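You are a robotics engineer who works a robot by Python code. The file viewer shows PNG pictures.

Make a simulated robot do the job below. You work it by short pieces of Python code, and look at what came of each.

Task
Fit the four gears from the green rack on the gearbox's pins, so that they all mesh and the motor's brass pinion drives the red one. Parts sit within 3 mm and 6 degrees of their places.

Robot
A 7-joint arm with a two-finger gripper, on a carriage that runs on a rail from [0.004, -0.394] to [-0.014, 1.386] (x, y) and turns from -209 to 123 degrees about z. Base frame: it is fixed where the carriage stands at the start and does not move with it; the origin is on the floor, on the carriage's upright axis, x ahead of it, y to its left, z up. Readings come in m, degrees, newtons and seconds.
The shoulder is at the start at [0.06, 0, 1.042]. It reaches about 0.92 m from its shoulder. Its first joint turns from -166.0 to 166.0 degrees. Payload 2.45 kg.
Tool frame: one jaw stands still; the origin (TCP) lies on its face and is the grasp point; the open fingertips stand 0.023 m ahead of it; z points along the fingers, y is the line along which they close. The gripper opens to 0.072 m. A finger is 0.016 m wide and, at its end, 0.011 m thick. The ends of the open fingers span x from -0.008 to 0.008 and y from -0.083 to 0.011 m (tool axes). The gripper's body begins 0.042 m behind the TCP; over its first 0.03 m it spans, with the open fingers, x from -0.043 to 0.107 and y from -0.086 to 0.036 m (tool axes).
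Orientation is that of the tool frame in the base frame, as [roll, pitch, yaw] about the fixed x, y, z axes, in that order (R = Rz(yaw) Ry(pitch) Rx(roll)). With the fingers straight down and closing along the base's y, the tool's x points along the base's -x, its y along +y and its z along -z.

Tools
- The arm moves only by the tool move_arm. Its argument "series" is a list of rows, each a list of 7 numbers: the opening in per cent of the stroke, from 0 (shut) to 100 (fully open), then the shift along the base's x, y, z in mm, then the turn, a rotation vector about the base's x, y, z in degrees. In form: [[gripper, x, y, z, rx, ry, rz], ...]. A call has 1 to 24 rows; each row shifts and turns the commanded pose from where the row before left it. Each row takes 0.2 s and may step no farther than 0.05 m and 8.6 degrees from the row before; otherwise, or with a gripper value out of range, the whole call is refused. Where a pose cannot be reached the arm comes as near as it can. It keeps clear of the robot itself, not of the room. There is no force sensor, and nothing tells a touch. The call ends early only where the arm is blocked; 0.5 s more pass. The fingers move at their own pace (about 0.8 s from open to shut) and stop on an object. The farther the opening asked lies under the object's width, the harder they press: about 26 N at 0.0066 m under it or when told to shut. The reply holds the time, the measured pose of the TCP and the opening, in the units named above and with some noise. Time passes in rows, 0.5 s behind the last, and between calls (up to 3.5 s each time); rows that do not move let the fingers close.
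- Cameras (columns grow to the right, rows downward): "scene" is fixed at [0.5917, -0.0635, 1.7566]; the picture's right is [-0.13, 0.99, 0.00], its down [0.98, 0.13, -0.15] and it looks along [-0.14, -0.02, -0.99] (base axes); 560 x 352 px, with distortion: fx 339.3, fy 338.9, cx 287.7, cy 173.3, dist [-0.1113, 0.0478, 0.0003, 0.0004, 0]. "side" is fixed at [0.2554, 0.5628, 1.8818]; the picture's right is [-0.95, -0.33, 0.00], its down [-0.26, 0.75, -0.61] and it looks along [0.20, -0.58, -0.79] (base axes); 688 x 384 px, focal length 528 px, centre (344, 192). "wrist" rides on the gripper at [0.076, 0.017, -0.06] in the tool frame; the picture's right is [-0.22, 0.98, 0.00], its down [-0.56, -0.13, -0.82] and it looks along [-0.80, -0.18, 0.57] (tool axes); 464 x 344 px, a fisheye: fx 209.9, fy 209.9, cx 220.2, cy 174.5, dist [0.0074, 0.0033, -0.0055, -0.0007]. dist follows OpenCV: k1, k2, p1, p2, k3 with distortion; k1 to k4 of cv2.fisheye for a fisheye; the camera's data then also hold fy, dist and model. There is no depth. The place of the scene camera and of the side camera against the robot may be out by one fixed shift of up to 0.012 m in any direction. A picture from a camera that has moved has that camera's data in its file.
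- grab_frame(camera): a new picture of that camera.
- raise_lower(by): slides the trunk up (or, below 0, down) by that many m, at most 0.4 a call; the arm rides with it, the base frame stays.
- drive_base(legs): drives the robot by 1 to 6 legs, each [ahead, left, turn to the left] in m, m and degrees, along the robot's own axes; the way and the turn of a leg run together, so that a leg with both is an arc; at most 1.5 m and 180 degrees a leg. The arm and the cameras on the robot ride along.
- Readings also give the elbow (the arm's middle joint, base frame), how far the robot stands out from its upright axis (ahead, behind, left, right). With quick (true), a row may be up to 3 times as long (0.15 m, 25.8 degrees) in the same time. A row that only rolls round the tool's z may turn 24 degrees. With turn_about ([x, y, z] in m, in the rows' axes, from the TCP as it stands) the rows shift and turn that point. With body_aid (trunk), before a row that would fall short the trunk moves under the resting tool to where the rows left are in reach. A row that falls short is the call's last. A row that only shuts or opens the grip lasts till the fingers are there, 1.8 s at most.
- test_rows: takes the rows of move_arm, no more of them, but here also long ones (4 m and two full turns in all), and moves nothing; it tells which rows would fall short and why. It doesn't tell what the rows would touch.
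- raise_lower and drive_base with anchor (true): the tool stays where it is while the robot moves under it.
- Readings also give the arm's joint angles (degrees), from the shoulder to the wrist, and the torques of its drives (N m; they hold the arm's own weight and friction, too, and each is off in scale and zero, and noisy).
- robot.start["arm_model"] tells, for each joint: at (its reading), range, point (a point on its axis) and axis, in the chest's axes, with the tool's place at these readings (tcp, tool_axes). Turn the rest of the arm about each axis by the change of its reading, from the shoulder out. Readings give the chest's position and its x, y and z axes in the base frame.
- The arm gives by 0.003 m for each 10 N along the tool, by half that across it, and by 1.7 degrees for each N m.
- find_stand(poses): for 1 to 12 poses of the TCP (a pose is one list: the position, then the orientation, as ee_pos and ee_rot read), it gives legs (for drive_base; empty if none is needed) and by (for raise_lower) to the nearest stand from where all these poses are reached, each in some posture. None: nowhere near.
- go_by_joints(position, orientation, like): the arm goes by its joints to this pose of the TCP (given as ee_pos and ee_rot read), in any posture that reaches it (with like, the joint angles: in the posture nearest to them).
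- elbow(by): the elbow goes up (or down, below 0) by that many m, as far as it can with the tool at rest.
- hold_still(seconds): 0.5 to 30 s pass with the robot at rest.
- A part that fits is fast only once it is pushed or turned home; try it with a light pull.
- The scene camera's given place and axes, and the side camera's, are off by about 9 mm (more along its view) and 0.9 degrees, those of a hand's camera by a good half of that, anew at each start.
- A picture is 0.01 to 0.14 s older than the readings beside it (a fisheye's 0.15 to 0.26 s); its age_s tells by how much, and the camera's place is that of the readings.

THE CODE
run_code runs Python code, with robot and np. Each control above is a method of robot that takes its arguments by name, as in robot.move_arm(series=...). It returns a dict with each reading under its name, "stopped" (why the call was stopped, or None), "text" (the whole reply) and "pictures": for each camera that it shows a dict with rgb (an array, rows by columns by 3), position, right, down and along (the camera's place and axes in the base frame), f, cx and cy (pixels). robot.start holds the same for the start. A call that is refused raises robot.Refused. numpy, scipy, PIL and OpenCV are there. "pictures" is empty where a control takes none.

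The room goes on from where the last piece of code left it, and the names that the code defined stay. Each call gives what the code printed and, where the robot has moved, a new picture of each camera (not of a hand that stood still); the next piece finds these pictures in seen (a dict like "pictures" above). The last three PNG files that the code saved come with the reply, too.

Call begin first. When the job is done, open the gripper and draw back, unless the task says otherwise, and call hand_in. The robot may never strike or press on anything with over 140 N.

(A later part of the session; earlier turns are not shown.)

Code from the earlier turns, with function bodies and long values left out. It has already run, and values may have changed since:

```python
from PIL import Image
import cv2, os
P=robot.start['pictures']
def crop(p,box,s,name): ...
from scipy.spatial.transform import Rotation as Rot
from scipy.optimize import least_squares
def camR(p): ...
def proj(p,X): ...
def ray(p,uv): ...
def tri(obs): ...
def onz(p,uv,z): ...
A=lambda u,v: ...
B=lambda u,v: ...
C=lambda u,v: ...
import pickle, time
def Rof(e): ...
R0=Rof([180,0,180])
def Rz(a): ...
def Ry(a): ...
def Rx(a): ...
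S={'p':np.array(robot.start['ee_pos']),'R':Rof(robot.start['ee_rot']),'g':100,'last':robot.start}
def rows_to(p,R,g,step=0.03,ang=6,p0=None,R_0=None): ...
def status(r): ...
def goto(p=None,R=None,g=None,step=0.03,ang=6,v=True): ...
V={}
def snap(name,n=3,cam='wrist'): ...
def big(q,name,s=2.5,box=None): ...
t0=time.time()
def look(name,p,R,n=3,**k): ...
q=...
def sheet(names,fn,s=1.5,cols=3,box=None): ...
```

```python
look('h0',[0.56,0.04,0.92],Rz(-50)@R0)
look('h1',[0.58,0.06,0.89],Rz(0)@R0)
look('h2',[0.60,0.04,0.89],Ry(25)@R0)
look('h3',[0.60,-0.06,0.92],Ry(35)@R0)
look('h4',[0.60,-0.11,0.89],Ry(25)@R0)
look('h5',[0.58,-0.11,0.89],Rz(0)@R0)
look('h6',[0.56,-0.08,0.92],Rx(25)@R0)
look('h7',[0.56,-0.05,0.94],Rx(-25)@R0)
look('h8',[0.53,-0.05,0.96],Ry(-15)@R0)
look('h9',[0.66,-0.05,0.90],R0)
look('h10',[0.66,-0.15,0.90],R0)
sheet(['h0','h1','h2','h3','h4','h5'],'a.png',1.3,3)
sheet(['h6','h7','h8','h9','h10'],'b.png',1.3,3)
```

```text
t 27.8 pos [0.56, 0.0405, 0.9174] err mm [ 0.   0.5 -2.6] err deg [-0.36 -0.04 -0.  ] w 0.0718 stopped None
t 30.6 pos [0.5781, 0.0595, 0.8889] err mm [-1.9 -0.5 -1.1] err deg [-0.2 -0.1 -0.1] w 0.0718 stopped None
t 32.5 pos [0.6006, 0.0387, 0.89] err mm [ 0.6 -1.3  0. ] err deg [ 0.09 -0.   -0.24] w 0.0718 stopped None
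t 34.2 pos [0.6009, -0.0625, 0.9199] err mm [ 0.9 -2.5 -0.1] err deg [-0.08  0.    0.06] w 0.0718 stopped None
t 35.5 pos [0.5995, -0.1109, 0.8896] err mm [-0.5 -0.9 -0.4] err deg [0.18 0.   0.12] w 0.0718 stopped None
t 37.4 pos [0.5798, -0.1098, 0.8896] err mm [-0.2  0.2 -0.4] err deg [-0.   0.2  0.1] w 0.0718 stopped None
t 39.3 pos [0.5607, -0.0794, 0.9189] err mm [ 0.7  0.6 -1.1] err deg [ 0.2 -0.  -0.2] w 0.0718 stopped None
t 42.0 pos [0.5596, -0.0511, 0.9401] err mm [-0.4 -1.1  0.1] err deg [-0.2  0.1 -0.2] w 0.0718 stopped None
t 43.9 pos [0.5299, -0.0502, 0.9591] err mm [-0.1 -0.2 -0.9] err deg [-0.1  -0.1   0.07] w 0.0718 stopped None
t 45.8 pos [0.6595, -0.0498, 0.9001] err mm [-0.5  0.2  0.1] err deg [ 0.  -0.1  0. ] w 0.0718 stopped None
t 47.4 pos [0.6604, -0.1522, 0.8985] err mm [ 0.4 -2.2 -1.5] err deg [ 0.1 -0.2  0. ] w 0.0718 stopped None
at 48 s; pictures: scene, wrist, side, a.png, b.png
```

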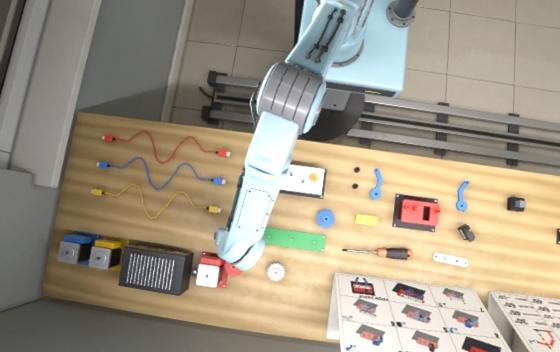

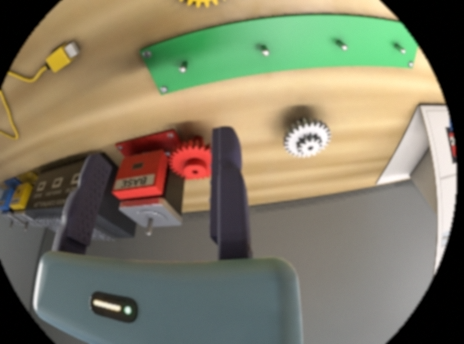

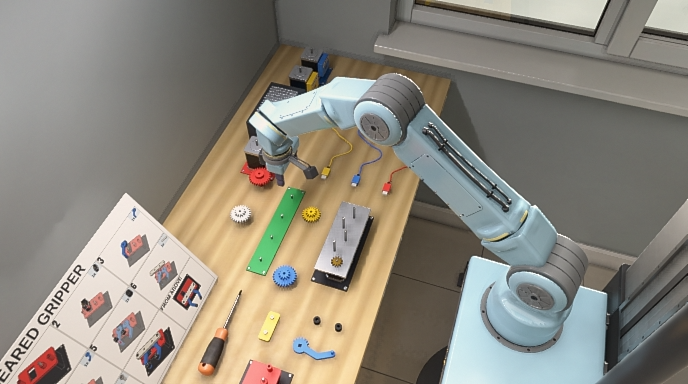

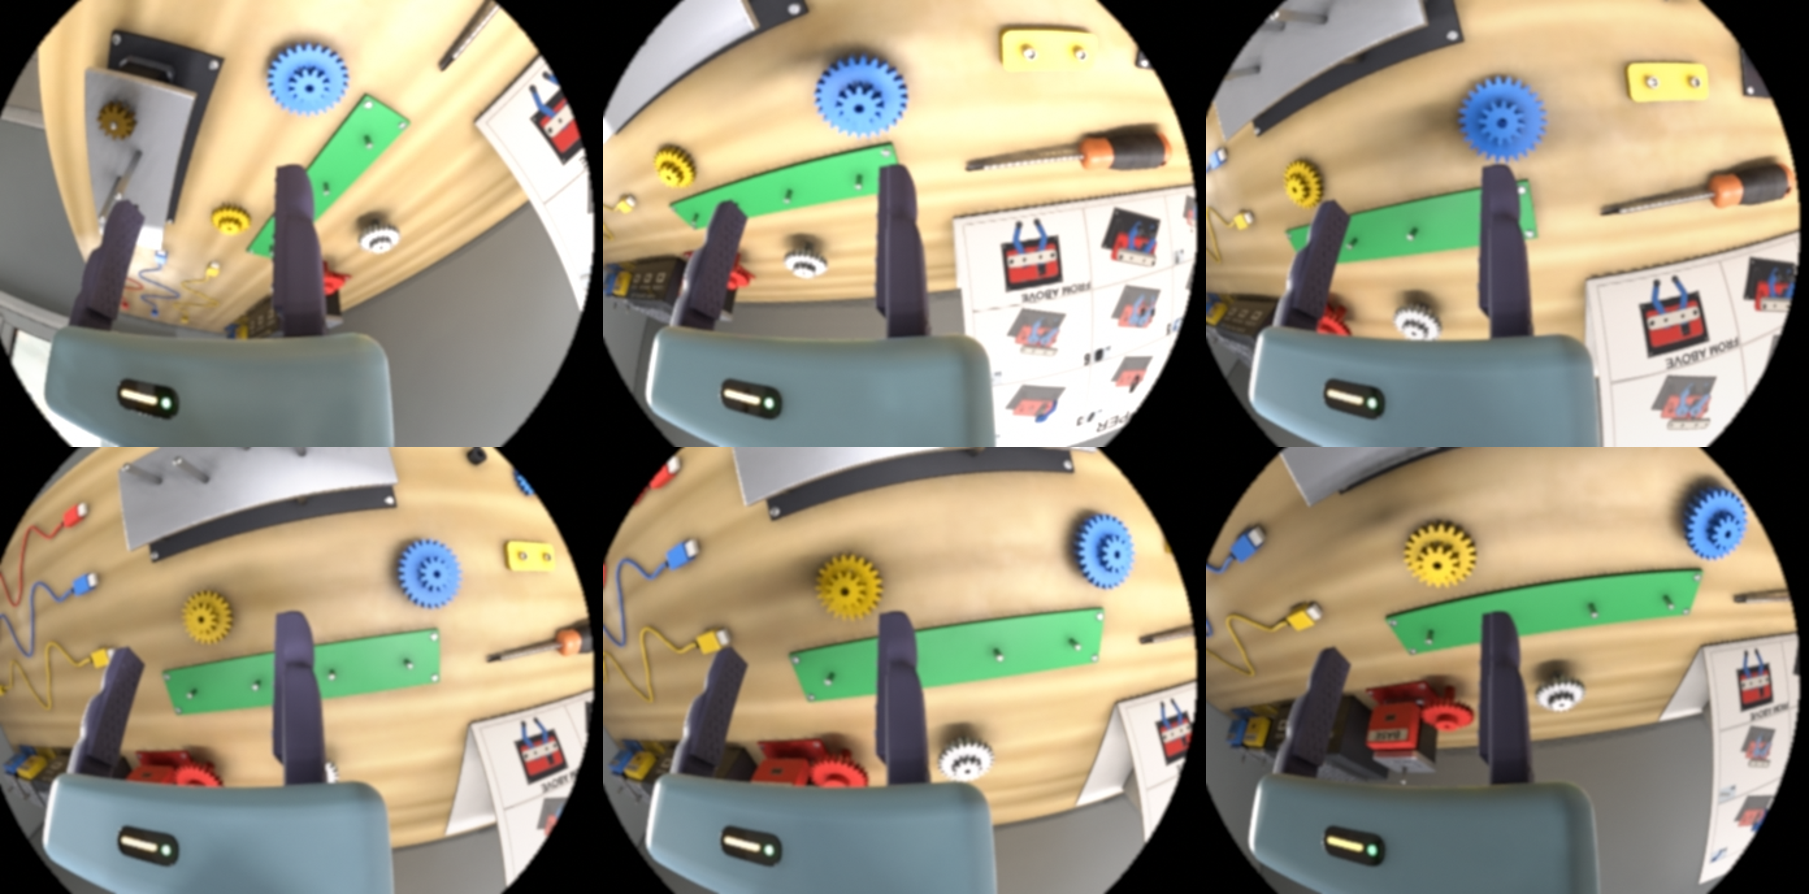

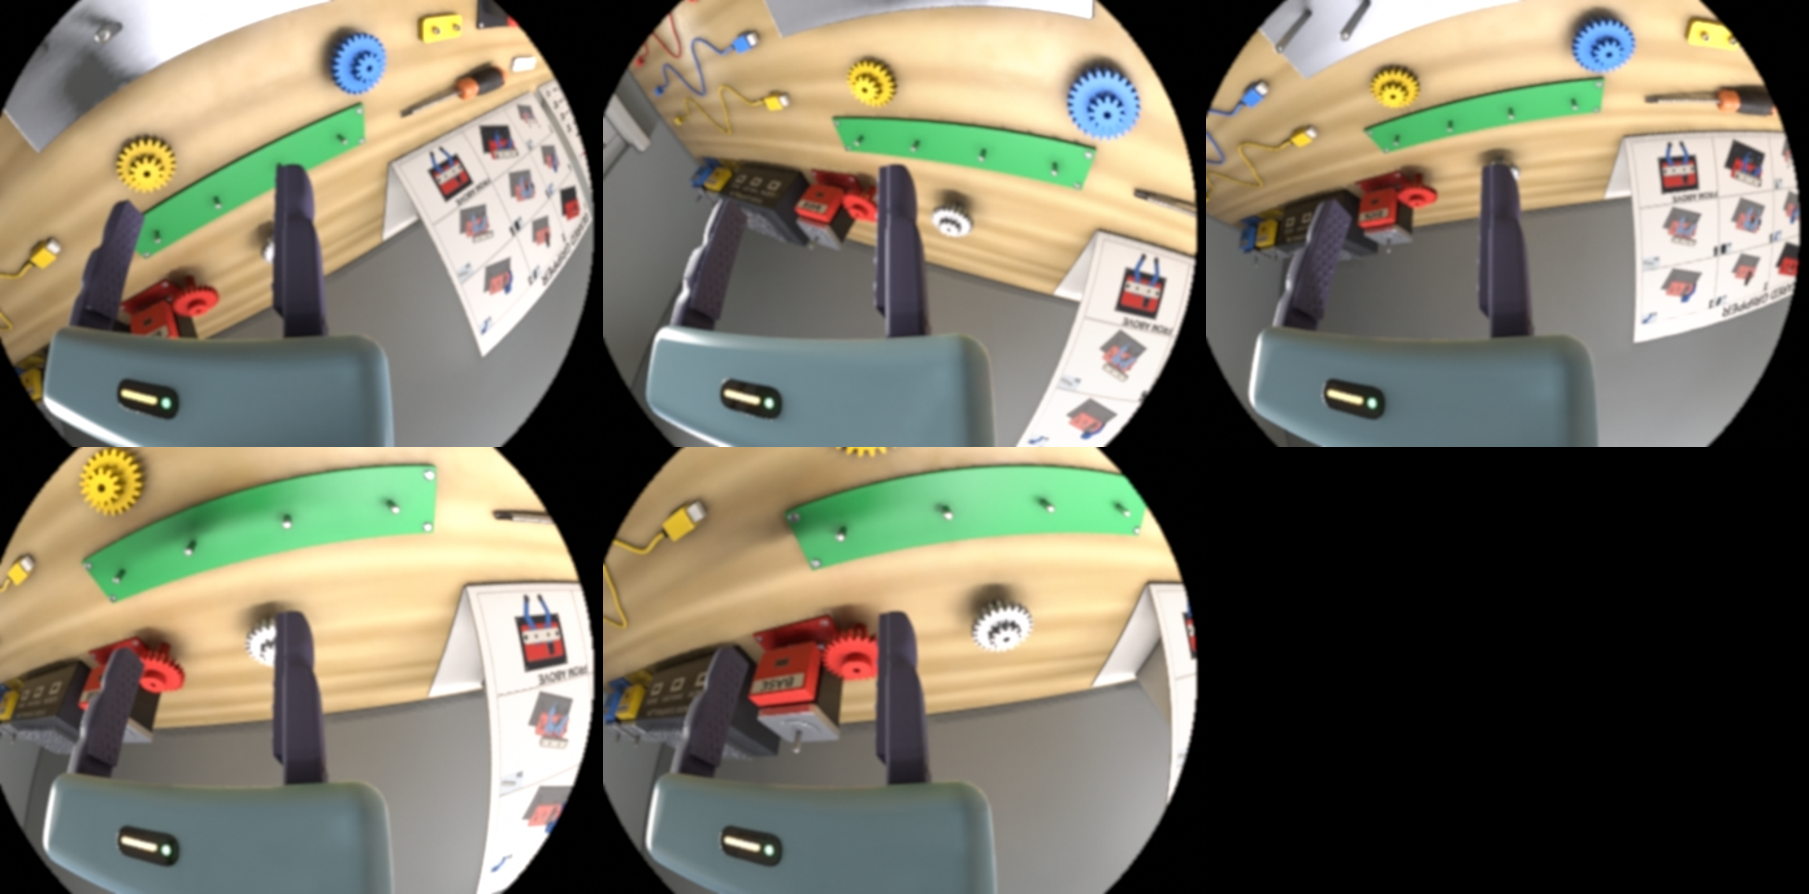

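```python
OB={}
def add(v,s,off,**pts):
    for k,(u,w) in pts.items(): OB[(v,k)]=np.array([(u-off[0])/s-.5,(w-off[1])/s-.5])
# plate corners: c1 near robot/-y, c2 near robot/+y, c3 far/+y, c4 far/-y ; base screws s1..s4 likewise; rack screws r1..r4 likewise
add('g1',2.5,(0,0),c1=(320,193),c2=(934,93),c4=(410,344),s1=(345,140),s2=(880,51),hb=(893,342),r1=(465,435),r2=(861,377))
add('g2',2.5,(0,0),c1=(190,246),c2=(754,86),c3=(757,283),s1=(226,189),s2=(726,47),hb=(783,353),hy=(425,402),r1=(378,442),r2=(766,387))
add('g3',2.5,(0,0),c1=(277,287),c2=(812,170),c3=(822,372),c4=(343,444),s1=(318,259),s2=(782,160),hb=(847,471),hy=(475,520),r1=(416,574),r2=(827,525),r3=(822,570))
s=603/464
add('g4',s,(0,0),s1=(226,46),c1=(220,72),c4=(200,160),c2=(456,168),s2=(441,139))
add('g5',s,(603,0),s4=(793,49),c4=(782,74))
add('g8',s,(0,447),s2=(310,460),s3=(382,530),c2=(312,479),c3=(392,562),hb=(446,579))
add('g9',s,(603,447),s2=(838,481),s3=(950,492),c2=(831,503),c3=(959,518),hb=(1049,500),r2=(1087,511),r3=(1113,523))
add('h0',s,(0,0),s2=(117,39),s3=(214,65),c2=(87,68),c3=(196,94),hb=(310,88),r2=(368,104),r3=(402,125))
add('h1',s,(603,0),s3=(795,9),hb=(859,108),r2=(888,153))
add('h2',s,(1206,0),s3=(1452,36),hb=(1502,123),r2=(1523,190),r3=(1530,230))
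add('h3',s,(0,447),s3=(390,501),s4=(156,555),c3=(397,483),c4=(129,550),hb=(437,574),r2=(434,637),r3=(435,678),r1=(170,677),r4=(179,709))
add('h4',s,(603,447),s3=(1068,465),s4=(775,512),c4=(746,505),hb=(1117,554),hy=(845,592),r1=(796,660),r4=(812,697),r2=(1098,615),r3=(1095,658))
add('h5',s,(1206,447),c4=(1309,505),hy=(1438,565),hb=(1727,534),r1=(1394,623),r2=(1697,577))
add('h6',s,(0,0),c4=(38,152),hy=(146,174),hb=(369,68),r2=(359,111))
add('h7',s,(603,0),hb=(1107,115),hy=(869,89),r3=(1078,185))
add('h8',s,(1206,0),c4=(1307,78),hb=(1609,54),hy=(1392,97))
add('h9',s,(0,447),hy=(101,488),r2=(429,475),r3=(428,527),r1=(88,566))
add('h10',s,(603,447),r1=(794,517),r4=(817,564),r3=(1137,530))
def corr(q,he,dq=None):
    # he: rotvec(3, rad) and shift(3, m) in camera axes
    R=camR(q); U,_,Vt=np.linalg.svd(R); R=U@Vt
    pos=q['position']+R.T@he[3:6]; R=Rot.from_rotvec(he[:3]).as_matrix()@R
    if dq is not None:
        pos=pos+dq[3:6]; R=R@Rot.from_rotvec(dq[:3]).as_matrix().T
    o=dict(q); o.update(position=pos,right=R[0],down=R[1],along=R[2]); return o
def BA(OB,he0=np.zeros(6),src=lambda v:V[v],verbose=True):
    names=sorted({k for v,k in OB}); views=sorted({v for v,k in OB})
    X0=np.array([tri([(src(v),OB[(v,k)]) for v in views if (v,k) in OB])[0] for k in names])
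    def res(x):
        X=dict(zip(names,x[6:].reshape(-1,3))); out=[]
        for v in views:
            ks=[k for k in names if (v,k) in OB]
            out.append((proj(corr(src(v),x[:6]),[X[k] for k in ks])-np.array([OB[(v,k)] for k in ks])).ravel())
        return np.concatenate(out)
    so=least_squares(res,np.r_[he0,X0.ravel()],loss='soft_l1',f_scale=0.5,x_scale=0.001)
    r=res(so.x); cov=np.linalg.inv(so.jac.T@so.jac)*np.mean(r**2)
    if verbose: print('rms',np.sqrt(np.mean(r**2)),'he deg',np.degrees(so.x[:3]),'mm',so.x[3:6]*1000,'sd',np.degrees(np.sqrt(np.diag(cov))[:3]),np.sqrt(np.diag(cov))[3:6]*1000)
    return so.x[:6],dict(zip(names,so.x[6:].reshape(-1,3)))
HE,X=BA(OB)
for k in X: print(k,X[k])
for v in V:
    print(v,{k:(proj(corr(V[v],HE),X[k])[0]-OB[(v,k)]).round(1).tolist() for k in X if (v,k) in OB})
```

```text
rms 1.4962486557866173 he deg [ 0.0037 -0.0421 -0.1422] mm [ 2.8002 -3.6478  1.9447] sd [0.3508 0.3437 0.2683] [1.4247 1.5918 1.0183]
c1 [ 0.4414 -0.1812  0.8259]
c2 [0.4369 0.0198 0.8274]
c3 [0.5121 0.0207 0.8275]
c4 [ 0.5138 -0.1797  0.8294]
hb [0.5768 0.0456 0.8068]
hy [ 0.5855 -0.1453  0.797 ]
r1 [ 0.6333 -0.2034  0.7868]
r2 [0.6311 0.0489 0.7843]
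r3 [0.6682 0.0493 0.784 ]
r4 [ 0.6727 -0.2065  0.7831]
s1 [ 0.4394 -0.1862  0.7811]
s2 [0.4353 0.0233 0.7853]
s3 [0.5138 0.0243 0.784 ]
s4 [ 0.5167 -0.1848  0.7865]
g0 {}
g1 {'c1': [0.2, -1.2], 'c2': [0.1, -1.0], 'c4': [-1.5, -0.5], 'hb': [0.2, -1.1], 'r1': [-0.6, -1.1], 'r2': [0.1, -1.1], 's1': [0.1, -1.3], 's2': [0.6, -0.9]}
g2 {'c1': [-2.9, 2.8], 'c2': [-9.1, 1.9], 'c3': [-8.4, 0.6], 'hb': [-5.3, 0.5], 'hy': [-4.5, 0.0], 'r1': [-3.4, 1.6], 'r2': [-3.8, 0.5], 's1': [-2.5, 2.2], 's2': [-7.5, 1.6]}
g3 {'c1': [3.0, 0.1], 'c2': [-0.0, 0.5], 'c3': [0.0, -0.7], 'c4': [0.2, 0.2], 'hb': [0.1, -0.5], 'hy': [0.3, -0.3], 'r1': [-0.3, 0.4], 'r2': [0.5, -0.2], 'r3': [-0.1, -0.4], 's1': [2.4, 0.9], 's2': [-0.0, 1.0]}
g4 {'c1': [-0.2, -0.0], 'c2': [1.4, 0.3], 'c4': [-0.3, -0.2], 's1': [0.0, -0.3], 's2': [1.9, -0.1]}
g5 {'c4': [0.4, -0.0], 's4': [0.4, -0.0]}
g6 {}
g7 {}
g8 {'c2': [0.3, -0.7], 'c3': [0.4, -2.4], 'hb': [1.1, 0.8], 's2': [-0.4, -0.6], 's3': [-0.5, -0.3]}
g9 {'c2': [-0.5, 0.7], 'c3': [-0.5, -0.0], 'hb': [-1.0, -0.0], 'r2': [0.1, -1.4], 'r3': [1.0, 0.6], 's2': [0.6, -0.5], 's3': [-0.4, -0.0]}
g10 {}
h0 {'c2': [0.4, -0.3], 'c3': [-0.1, 1.6], 'hb': [0.1, -0.2], 'r2': [1.5, -0.1], 'r3': [0.7, -0.6], 's2': [-0.0, 0.4], 's3': [1.0, 0.1]}
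h1 {'hb': [0.0, -0.4], 'r2': [-0.6, -0.3], 's3': [-0.8, 0.0]}
h2 {'hb': [-0.4, -1.1], 'r2': [-0.7, -0.7], 'r3': [-0.0, 1.2], 's3': [0.0, -0.6]}
h3 {'c3': [2.0, 0.7], 'c4': [-0.2, -0.3], 'hb': [-0.1, 0.5], 'r1': [-1.6, -0.1], 'r2': [0.2, 0.0], 'r3': [-0.1, -1.1], 'r4': [-0.1, 1.1], 's3': [0.1, 0.4], 's4': [-1.5, 0.8]}
h4 {'c4': [0.9, -1.0], 'hb': [0.5, 0.5], 'hy': [0.7, -0.2], 'r1': [1.7, -0.2], 'r2': [1.9, 1.3], 'r3': [0.3, -0.9], 'r4': [-0.2, -0.3], 's3': [0.7, 0.6], 's4': [0.3, -0.1]}
h5 {'c4': [0.4, 0.3], 'hb': [-0.8, -0.5], 'hy': [-1.6, -0.1], 'r1': [0.1, -0.1], 'r2': [-0.7, 0.3]}
h6 {'c4': [0.5, 0.9], 'hb': [1.2, 0.6], 'hy': [0.5, 0.6], 'r2': [1.5, 0.3]}
h7 {'hb': [-0.0, 0.5], 'hy': [-2.9, 0.7], 'r3': [0.0, 0.3]}
h8 {'c4': [-1.4, 0.9], 'hb': [-0.0, 0.1], 'hy': [0.3, -0.8]}
h9 {'hy': [0.2, 0.1], 'r1': [-0.1, -0.8], 'r2': [-0.5, -0.2], 'r3': [-1.2, -1.7]}
h10 {'r1': [3.4, 0.8], 'r3': [-0.1, 0.7], 'r4': [0.2, -0.1]}
at 48 s; pictures: none, as the robot has not moved
```

```python
OB2={k:v for k,v in OB.items() if k[0] not in ('g0','g1','g2','g3') and k[1] not in ('c1','s1')}
HE,X=BA(OB2)
for k in X: print(k,X[k])
def srcee(v,which):
    q=dict(V[v]); Rc=np.array([[-0.2180,0.9759,0],[ -0.5603,-0.1252,-0.8188],[-0.7991,-0.1785,0.5741]])
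    p,R=(q['ee_pos'],q['ee_R']) if which=='ee' else (q['cmd_p'],q['cmd_R'])
    M=Rc@R.T; q.update(position=p+R@np.array([0.076,0.0165,-0.059]),right=M[0],down=M[1],along=M[2]); return q
BA(OB2,src=lambda v:srcee(v,'ee')); BA(OB2,src=lambda v:srcee(v,'cmd'))
def rect(q,c,half=0.035,res=0.0002,z=None):
    n=int(2*half/res); a=(np.arange(n)-n/2+.5)*res
    xx,yy=np.meshgrid(a,a,indexing='ij')  # rows: +x down, cols: +y right
    Pn=np.stack([c[0]+xx.ravel(),c[1]+yy.ravel(),np.full(n*n,c[2])],1)
    uv=proj(q,Pn).reshape(n,n,2).astype(np.float32)
    return np.clip(cv2.remap(q.get('img',q['rgb']).astype(np.float32),uv[...,0],uv[...,1],cv2.INTER_CUBIC),0,255).astype(np.uint8)
def mosaic(ims,fn,cols=3):
    h,w=ims[0].shape[:2]; rows=(len(ims)+cols-1)//cols; out=np.zeros((h*rows,w*cols,3),np.uint8)
    for i,im in enumerate(ims): out[(i//cols)*h:(i//cols+1)*h,(i%cols)*w:(i%cols+1)*w]=im
    Image.fromarray(out).save(fn)
W=lambda v:corr(V[v],HE)
mosaic([rect(W(v),[*X['hb'][:2],0.797],res=0.00015) for v in ['h0','h1','h2']]+[rect(W(v),[*X['hy'][:2],0.795],res=0.00015) for v in ['h4','h5','h9']],'a.png')
```

```text
rms 0.7925315865182152 he deg [ 0.1271 -0.28   -0.3245] mm [ 2.1782 -4.3287  2.0701] sd [0.2595 0.2064 0.1562] [0.8825 1.0554 0.6301]
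c2 [0.4374 0.0196 0.8266]
c3 [0.5125 0.0205 0.827 ]
c4 [ 0.5138 -0.1795  0.8285]
hb [0.5767 0.0459 0.8069]
hy [ 0.5856 -0.1449  0.7962]
r1 [ 0.6338 -0.2048  0.7847]
r2 [0.6311 0.0492 0.7845]
r3 [0.668  0.0497 0.7844]
r4 [ 0.6727 -0.2061  0.7826]
s2 [0.4362 0.0232 0.7848]
s3 [0.514  0.0247 0.7843]
s4 [ 0.5166 -0.1844  0.7855]
rms 0.8612540874838323 he deg [-0.2298 -0.2846  0.0444] mm [ 3.3526 -2.9776  3.4494] sd [0.319  0.2192 0.1914] [0.9521 1.2255 0.8413]
rms 0.7576008850660965 he deg [ 0.3649  0.0325 -0.3477] mm [ 3.5858 -5.7481  1.7939] sd [0.2473 0.1785 0.141 ] [0.7885 0.9476 0.6297]
at 48 s; pictures: a.png
```

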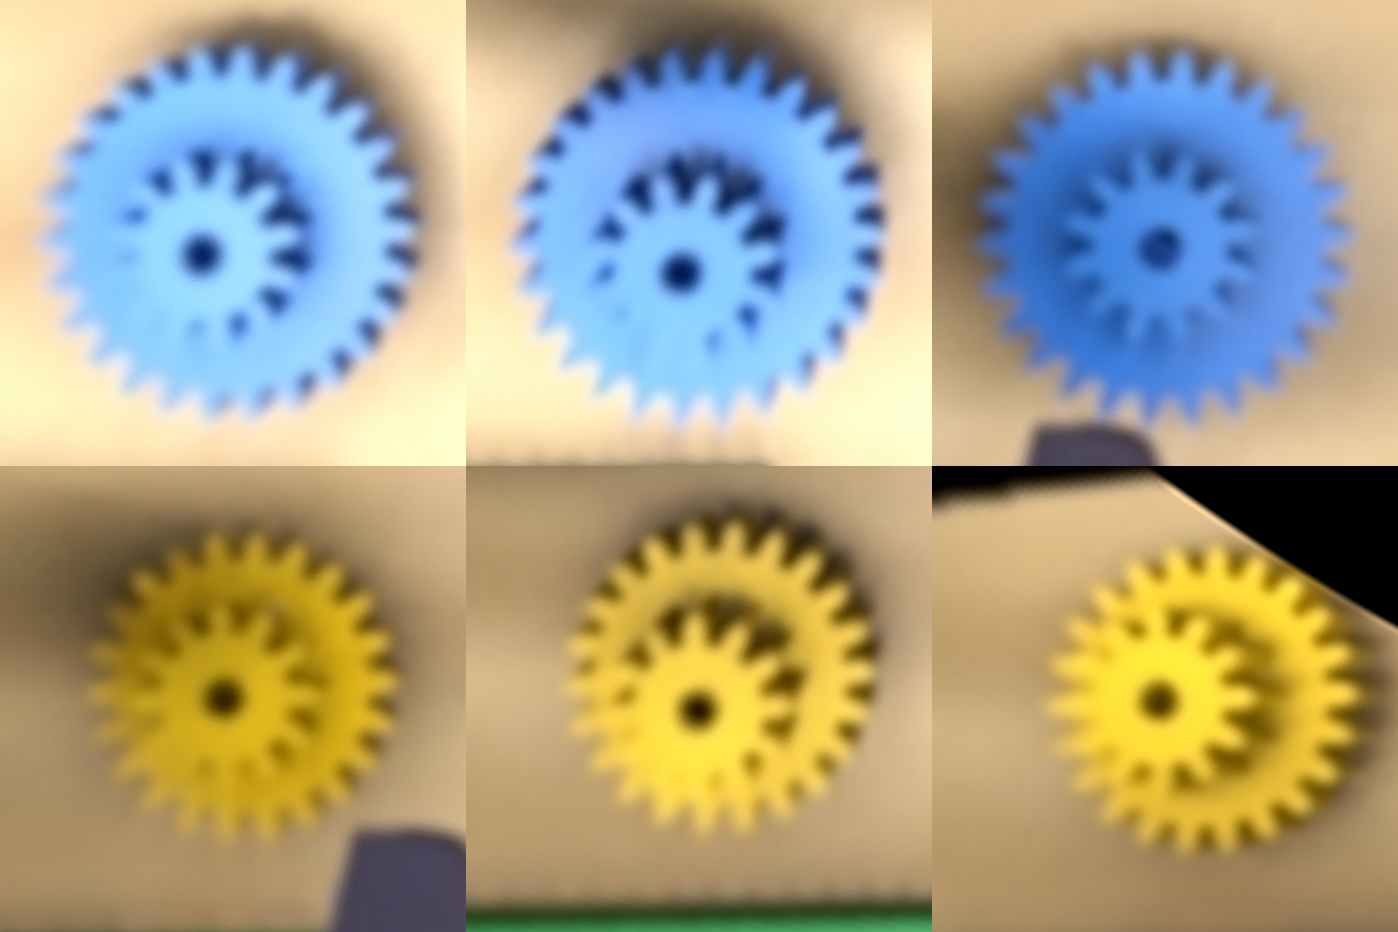

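```python
for k,(a,b) in {'shaft':(A(161,816),B(234,101)),'motor c':(A(238,760),B(268,178)),'motor c2':(A(222,884),B(171,152)),'psu':(A(78,680),B(365,52)),'psu2':(A(48,895),B(181,10)),'board':(A(933,797),B(38,785))}.items():
    print(k,*tri([(P['scene'],a),(P['side'],b)]))
print(tri([(W('h10'),np.array([(856-603)/s,(668-447)/s])),(W('h5'),np.array([(1448-1206)/s,(716-447)/s])),(W('h9'),np.array([158/s,(679-447)/s])),(W('h6'),np.array([198/s,301/s]))]))
print(tri([(W('h10'),np.array([(796-603)/s,(748-447)/s])),(W('h5'),np.array([(1404-1206)/s,(781-447)/s]))]))
big('h10','a.png',6,(90,90,350,250))
print(robot.test_rows(series=rows_to([0.72,-0.17,0.90],R0,100))['text'])
print(robot.test_rows(series=rows_to([0.75,-0.19,0.85],R0,100))['text'])
```

```text
shaft [ 0.7569 -0.2413  0.9013] [[1.4, 4.0], [4.1, -0.4]]
motor c [ 0.7323 -0.218   0.8763] [[1.2, 3.4], [3.6, -0.4]]
motor c2 [ 0.785  -0.2167  0.8778] [[1.2, 3.7], [3.8, -0.2]]
psu [ 0.703  -0.2814  0.9162] [[1.2, 3.1], [3.1, -0.5]]
psu2 [ 0.7948 -0.2757  0.9217] [[2.0, 5.8], [5.8, -0.5]]
board [0.721  0.0916 0.7823] [[1.4, 3.5], [4.5, -0.2]]
(array([ 0.7634, -0.2006,  0.8094]), [[1.7, -2.8], [-0.7, 0.7], [1.3, -1.0], [-0.7, 2.6]])
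(array([ 0.7608, -0.2461,  0.8846]), [[1.4, -0.2], [-1.0, 0.1]])
every row is in reach
every row is in reach
at 48 s; pictures: scene, wrist, side, a.png
```

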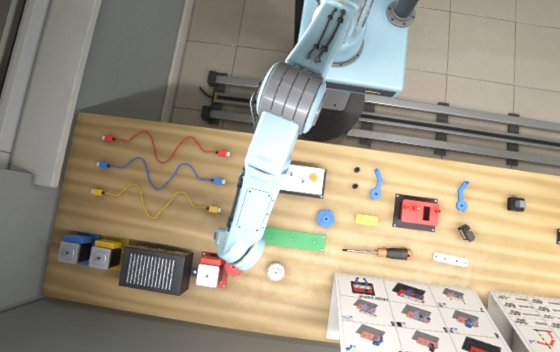

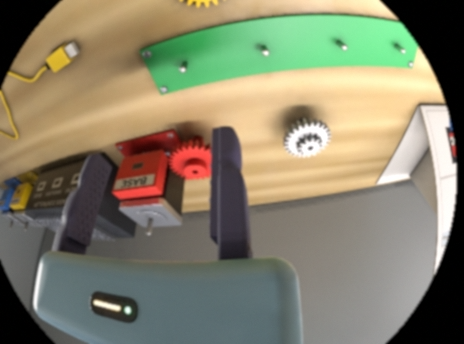

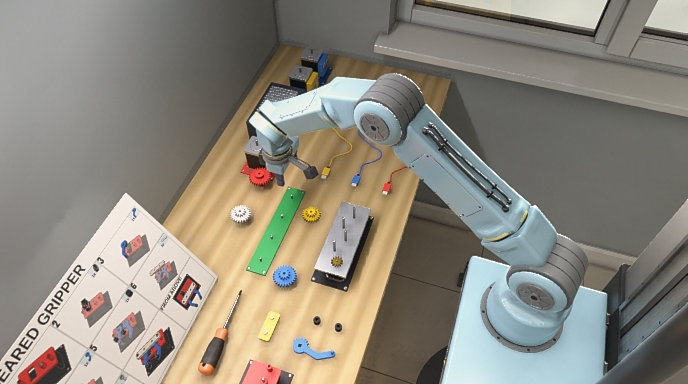

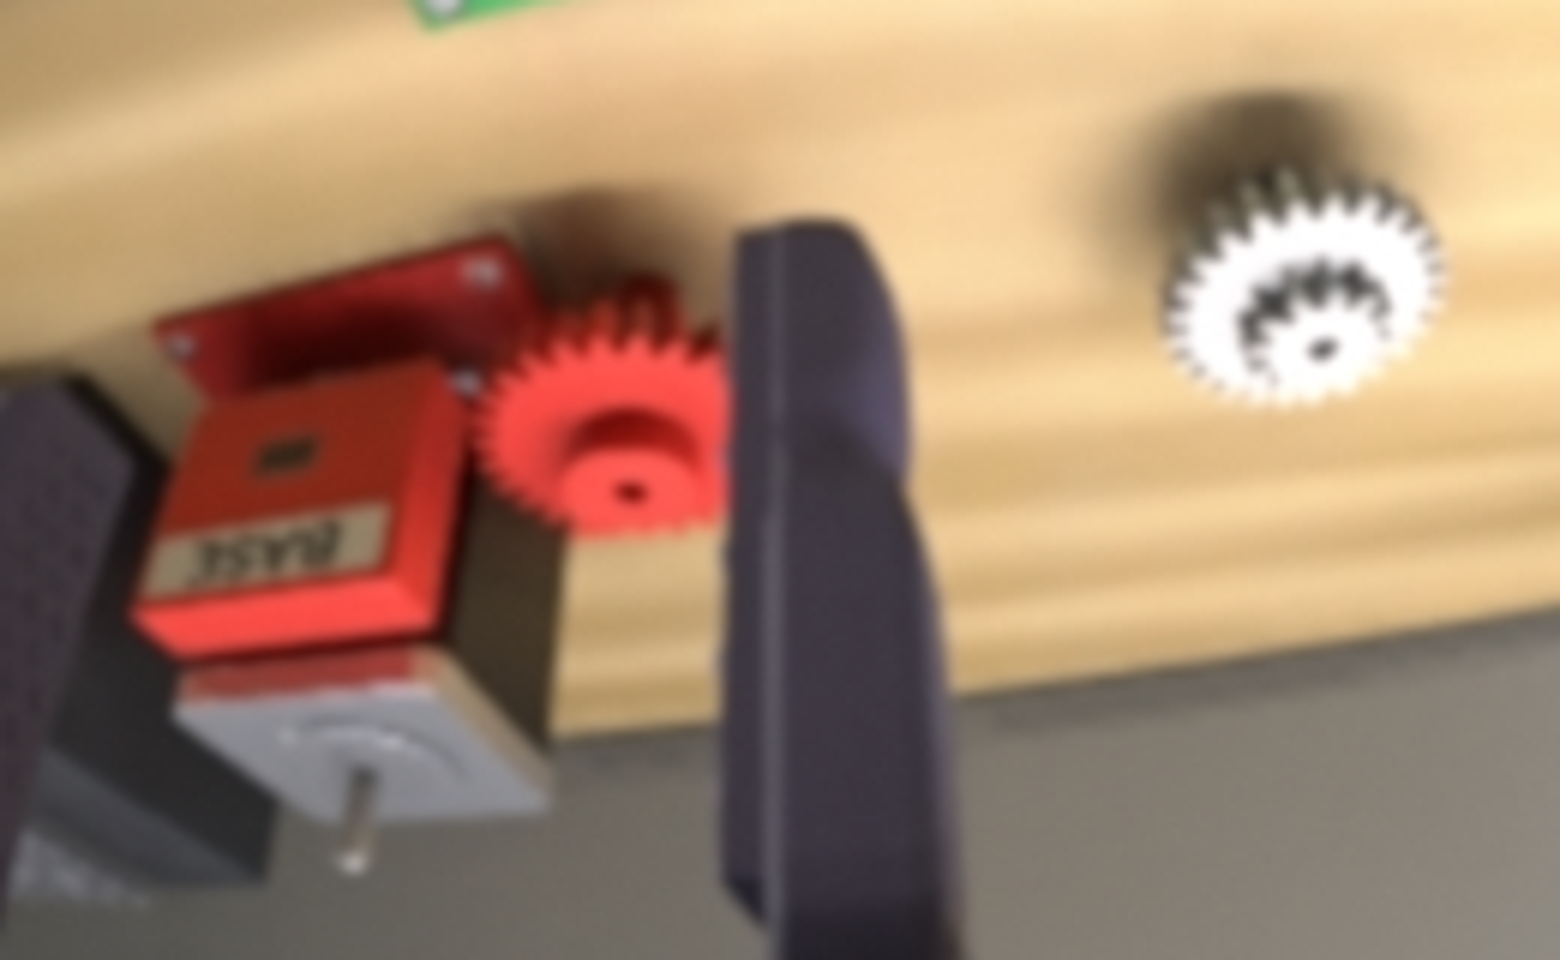

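```python
look('w0',[0.70,-0.05,0.88],R0)
look('w1',[0.735,-0.05,0.87],R0)
look('w2',[0.745,-0.07,0.87],Rz(-45)@R0)
look('w3',[0.765,-0.08,0.88],Rz(-90)@R0)
look('w4',[0.765,-0.14,0.875],Rz(-90)@R0)
look('w5',[0.715,-0.15,0.875],Rz(-60)@R0)
sheet(['w0','w1','w2','w3','w4','w5'],'a.png',1.3,3)
print(S['last']['text'])
```

```text
t 49.2 pos [0.7002, -0.053, 0.879] err mm [ 0.2 -3.  -1. ] err deg [-0.  -0.2  0. ] w 0.0718 stopped None
t 50.5 pos [0.7351, -0.0521, 0.8698] err mm [ 0.1 -2.1 -0.2] err deg [-0.  -0.2  0. ] w 0.0718 stopped None
t 53.1 pos [0.7468, -0.0701, 0.8695] err mm [ 1.8 -0.1 -0.5] err deg [-0.07 -0.07 -0.2 ] w 0.0718 stopped None
t 55.7 pos [0.7662, -0.082, 0.8799] err mm [ 1.2 -2.  -0.1] err deg [-0.1  0.  -0.2] w 0.0718 stopped None
t 57.2 pos [0.7657, -0.14, 0.8758] err mm [0.7 0.  0.8] err deg [-0.2 -0.  -0. ] w 0.0718 stopped None
t 59.1 pos [0.7158, -0.1499, 0.8737] err mm [ 0.8  0.1 -1.3] err deg [-0.05  0.09 -0.3 ] w 0.0718 stopped None
clock: 59.6
ee_pos: [0.7153, -0.1501, 0.8734]
ee_rot: [-179.9, 0.0, 119.8]
grip_width: 0.0718
joint angles: [7.0, 63.1, -13.5, 59.6, -5.0, 69.1, 20.6]
joint torques: [-0.07, -27.88, -2.22, -11.16, -0.23, 0.14, 0.1]
elbow: [0.4355, -0.0567, 1.1907]
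trunk travel left (down, up): [-0.525, 0.065]
robot x, y, heading: [0.0026, -0.0009, 0.2]
stands out: [0.78, 0.228, 1.597, 0.605]
chest position: [-0.0004, 0.0003, 1.0415]
chest axes: [[1.0, 0.0, 0.0], [0.0, 1.0, 0.0], [0.0, 0.0, 1.0]]
at 60 s; pictures: scene, wrist, side, a.png
```

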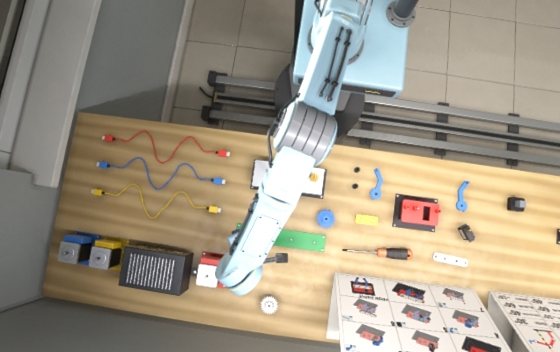

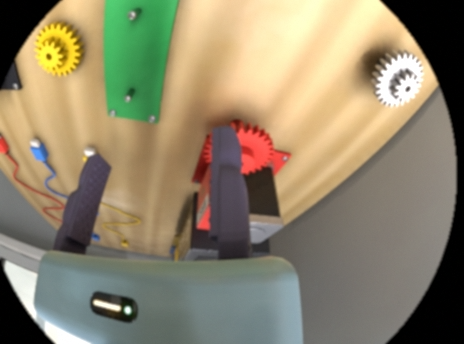

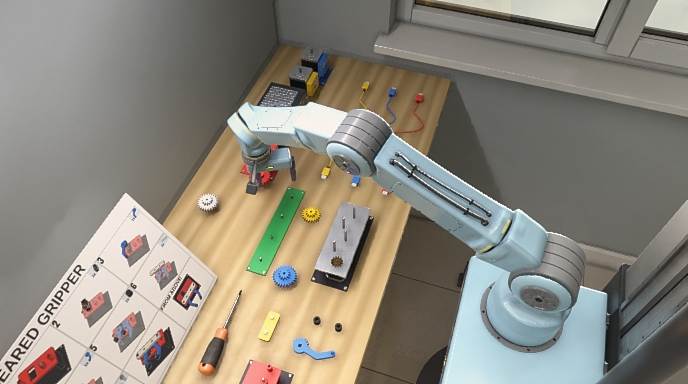

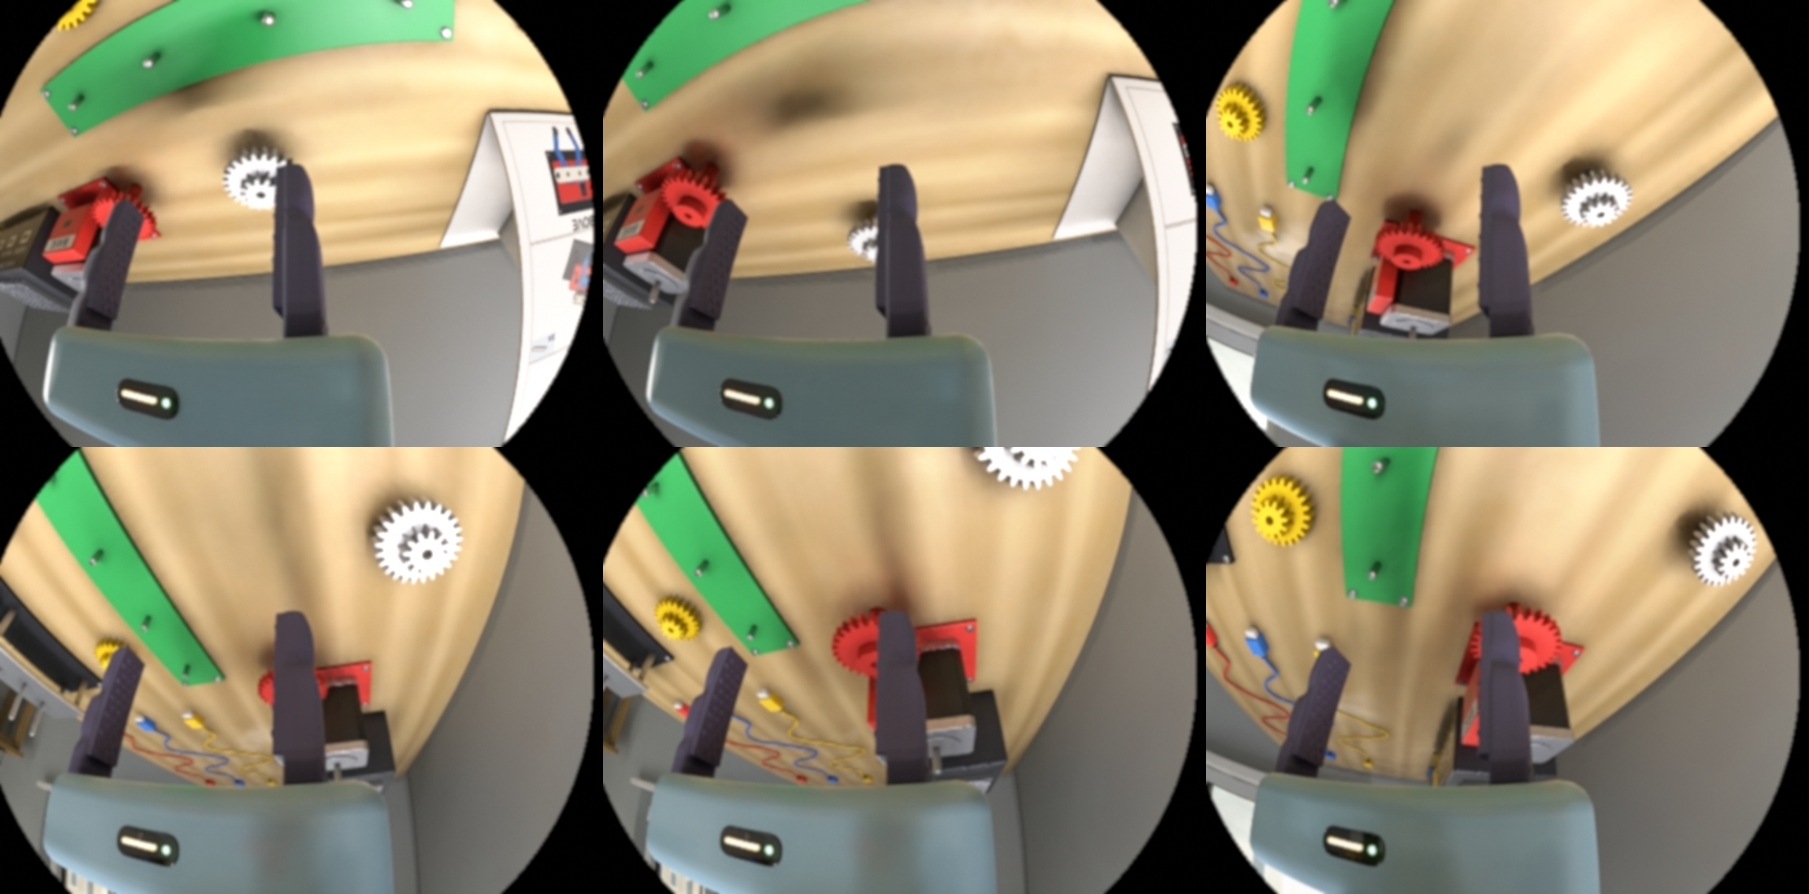

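```python
goto([0.70,-0.12,0.94],Rz(-40)@R0)
look('w6',[0.66,-0.06,0.95],R0)
pw=lambda u,v,ox,oy: np.array([(u-ox)/s-.5,(v-oy)/s-.5])
print('white now',tri([(W('w2'),pw(1600,214,1206,0)),(W('w3'),pw(427,554,0,447)),(W('w5'),pw(1736,562,1206,447))]))
print('white before',tri([(W('w0'),pw(261,195,0,0)),(W('h10'),np.array([90+1322/6-.5,90+348/6-.5])),(W('h4'),pw(968,771,603,447)),(W('h7'),pw(951,229,603,0))]))
print('red',tri([(W('w1'),pw(689,215,603,0)),(W('w2'),pw(1406,261,1206,0)),(W('h10'),np.array([90+631/6-.5,90+491/6-.5]))]))
sc=snap('sc1',5,'scene'); sd=snap('sd1',5,'side')
crop(sd,(170,120,400,310),5,'b.png'); big('w6','a.png',2.5)
```

```text
t 60.8 pos [0.7002, -0.1208, 0.9379] err mm [ 0.2 -0.8 -2.1] err deg [-0.13 -0.15  0.1 ] w 0.0718 stopped None
t 62.5 pos [0.6605, -0.0604, 0.949] err mm [ 0.5 -0.4 -1. ] err deg [-0.1 -0.2 -0.2] w 0.0718 stopped None
white now (array([ 0.8424, -0.0807,  0.8155]), [[1.3, 0.3], [-0.9, -0.0], [-0.8, 0.2]])
white before (array([ 0.7495, -0.0752,  0.8146]), [[2.4, 0.2], [-0.0, -0.1], [0.3, -0.7], [-1.5, -0.0]])
red (array([ 0.7477, -0.1958,  0.8255]), [[-1.6, 0.4], [1.2, 0.2], [0.6, -1.0]])
at 63 s; pictures: scene, wrist, side, b.png, a.png
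```

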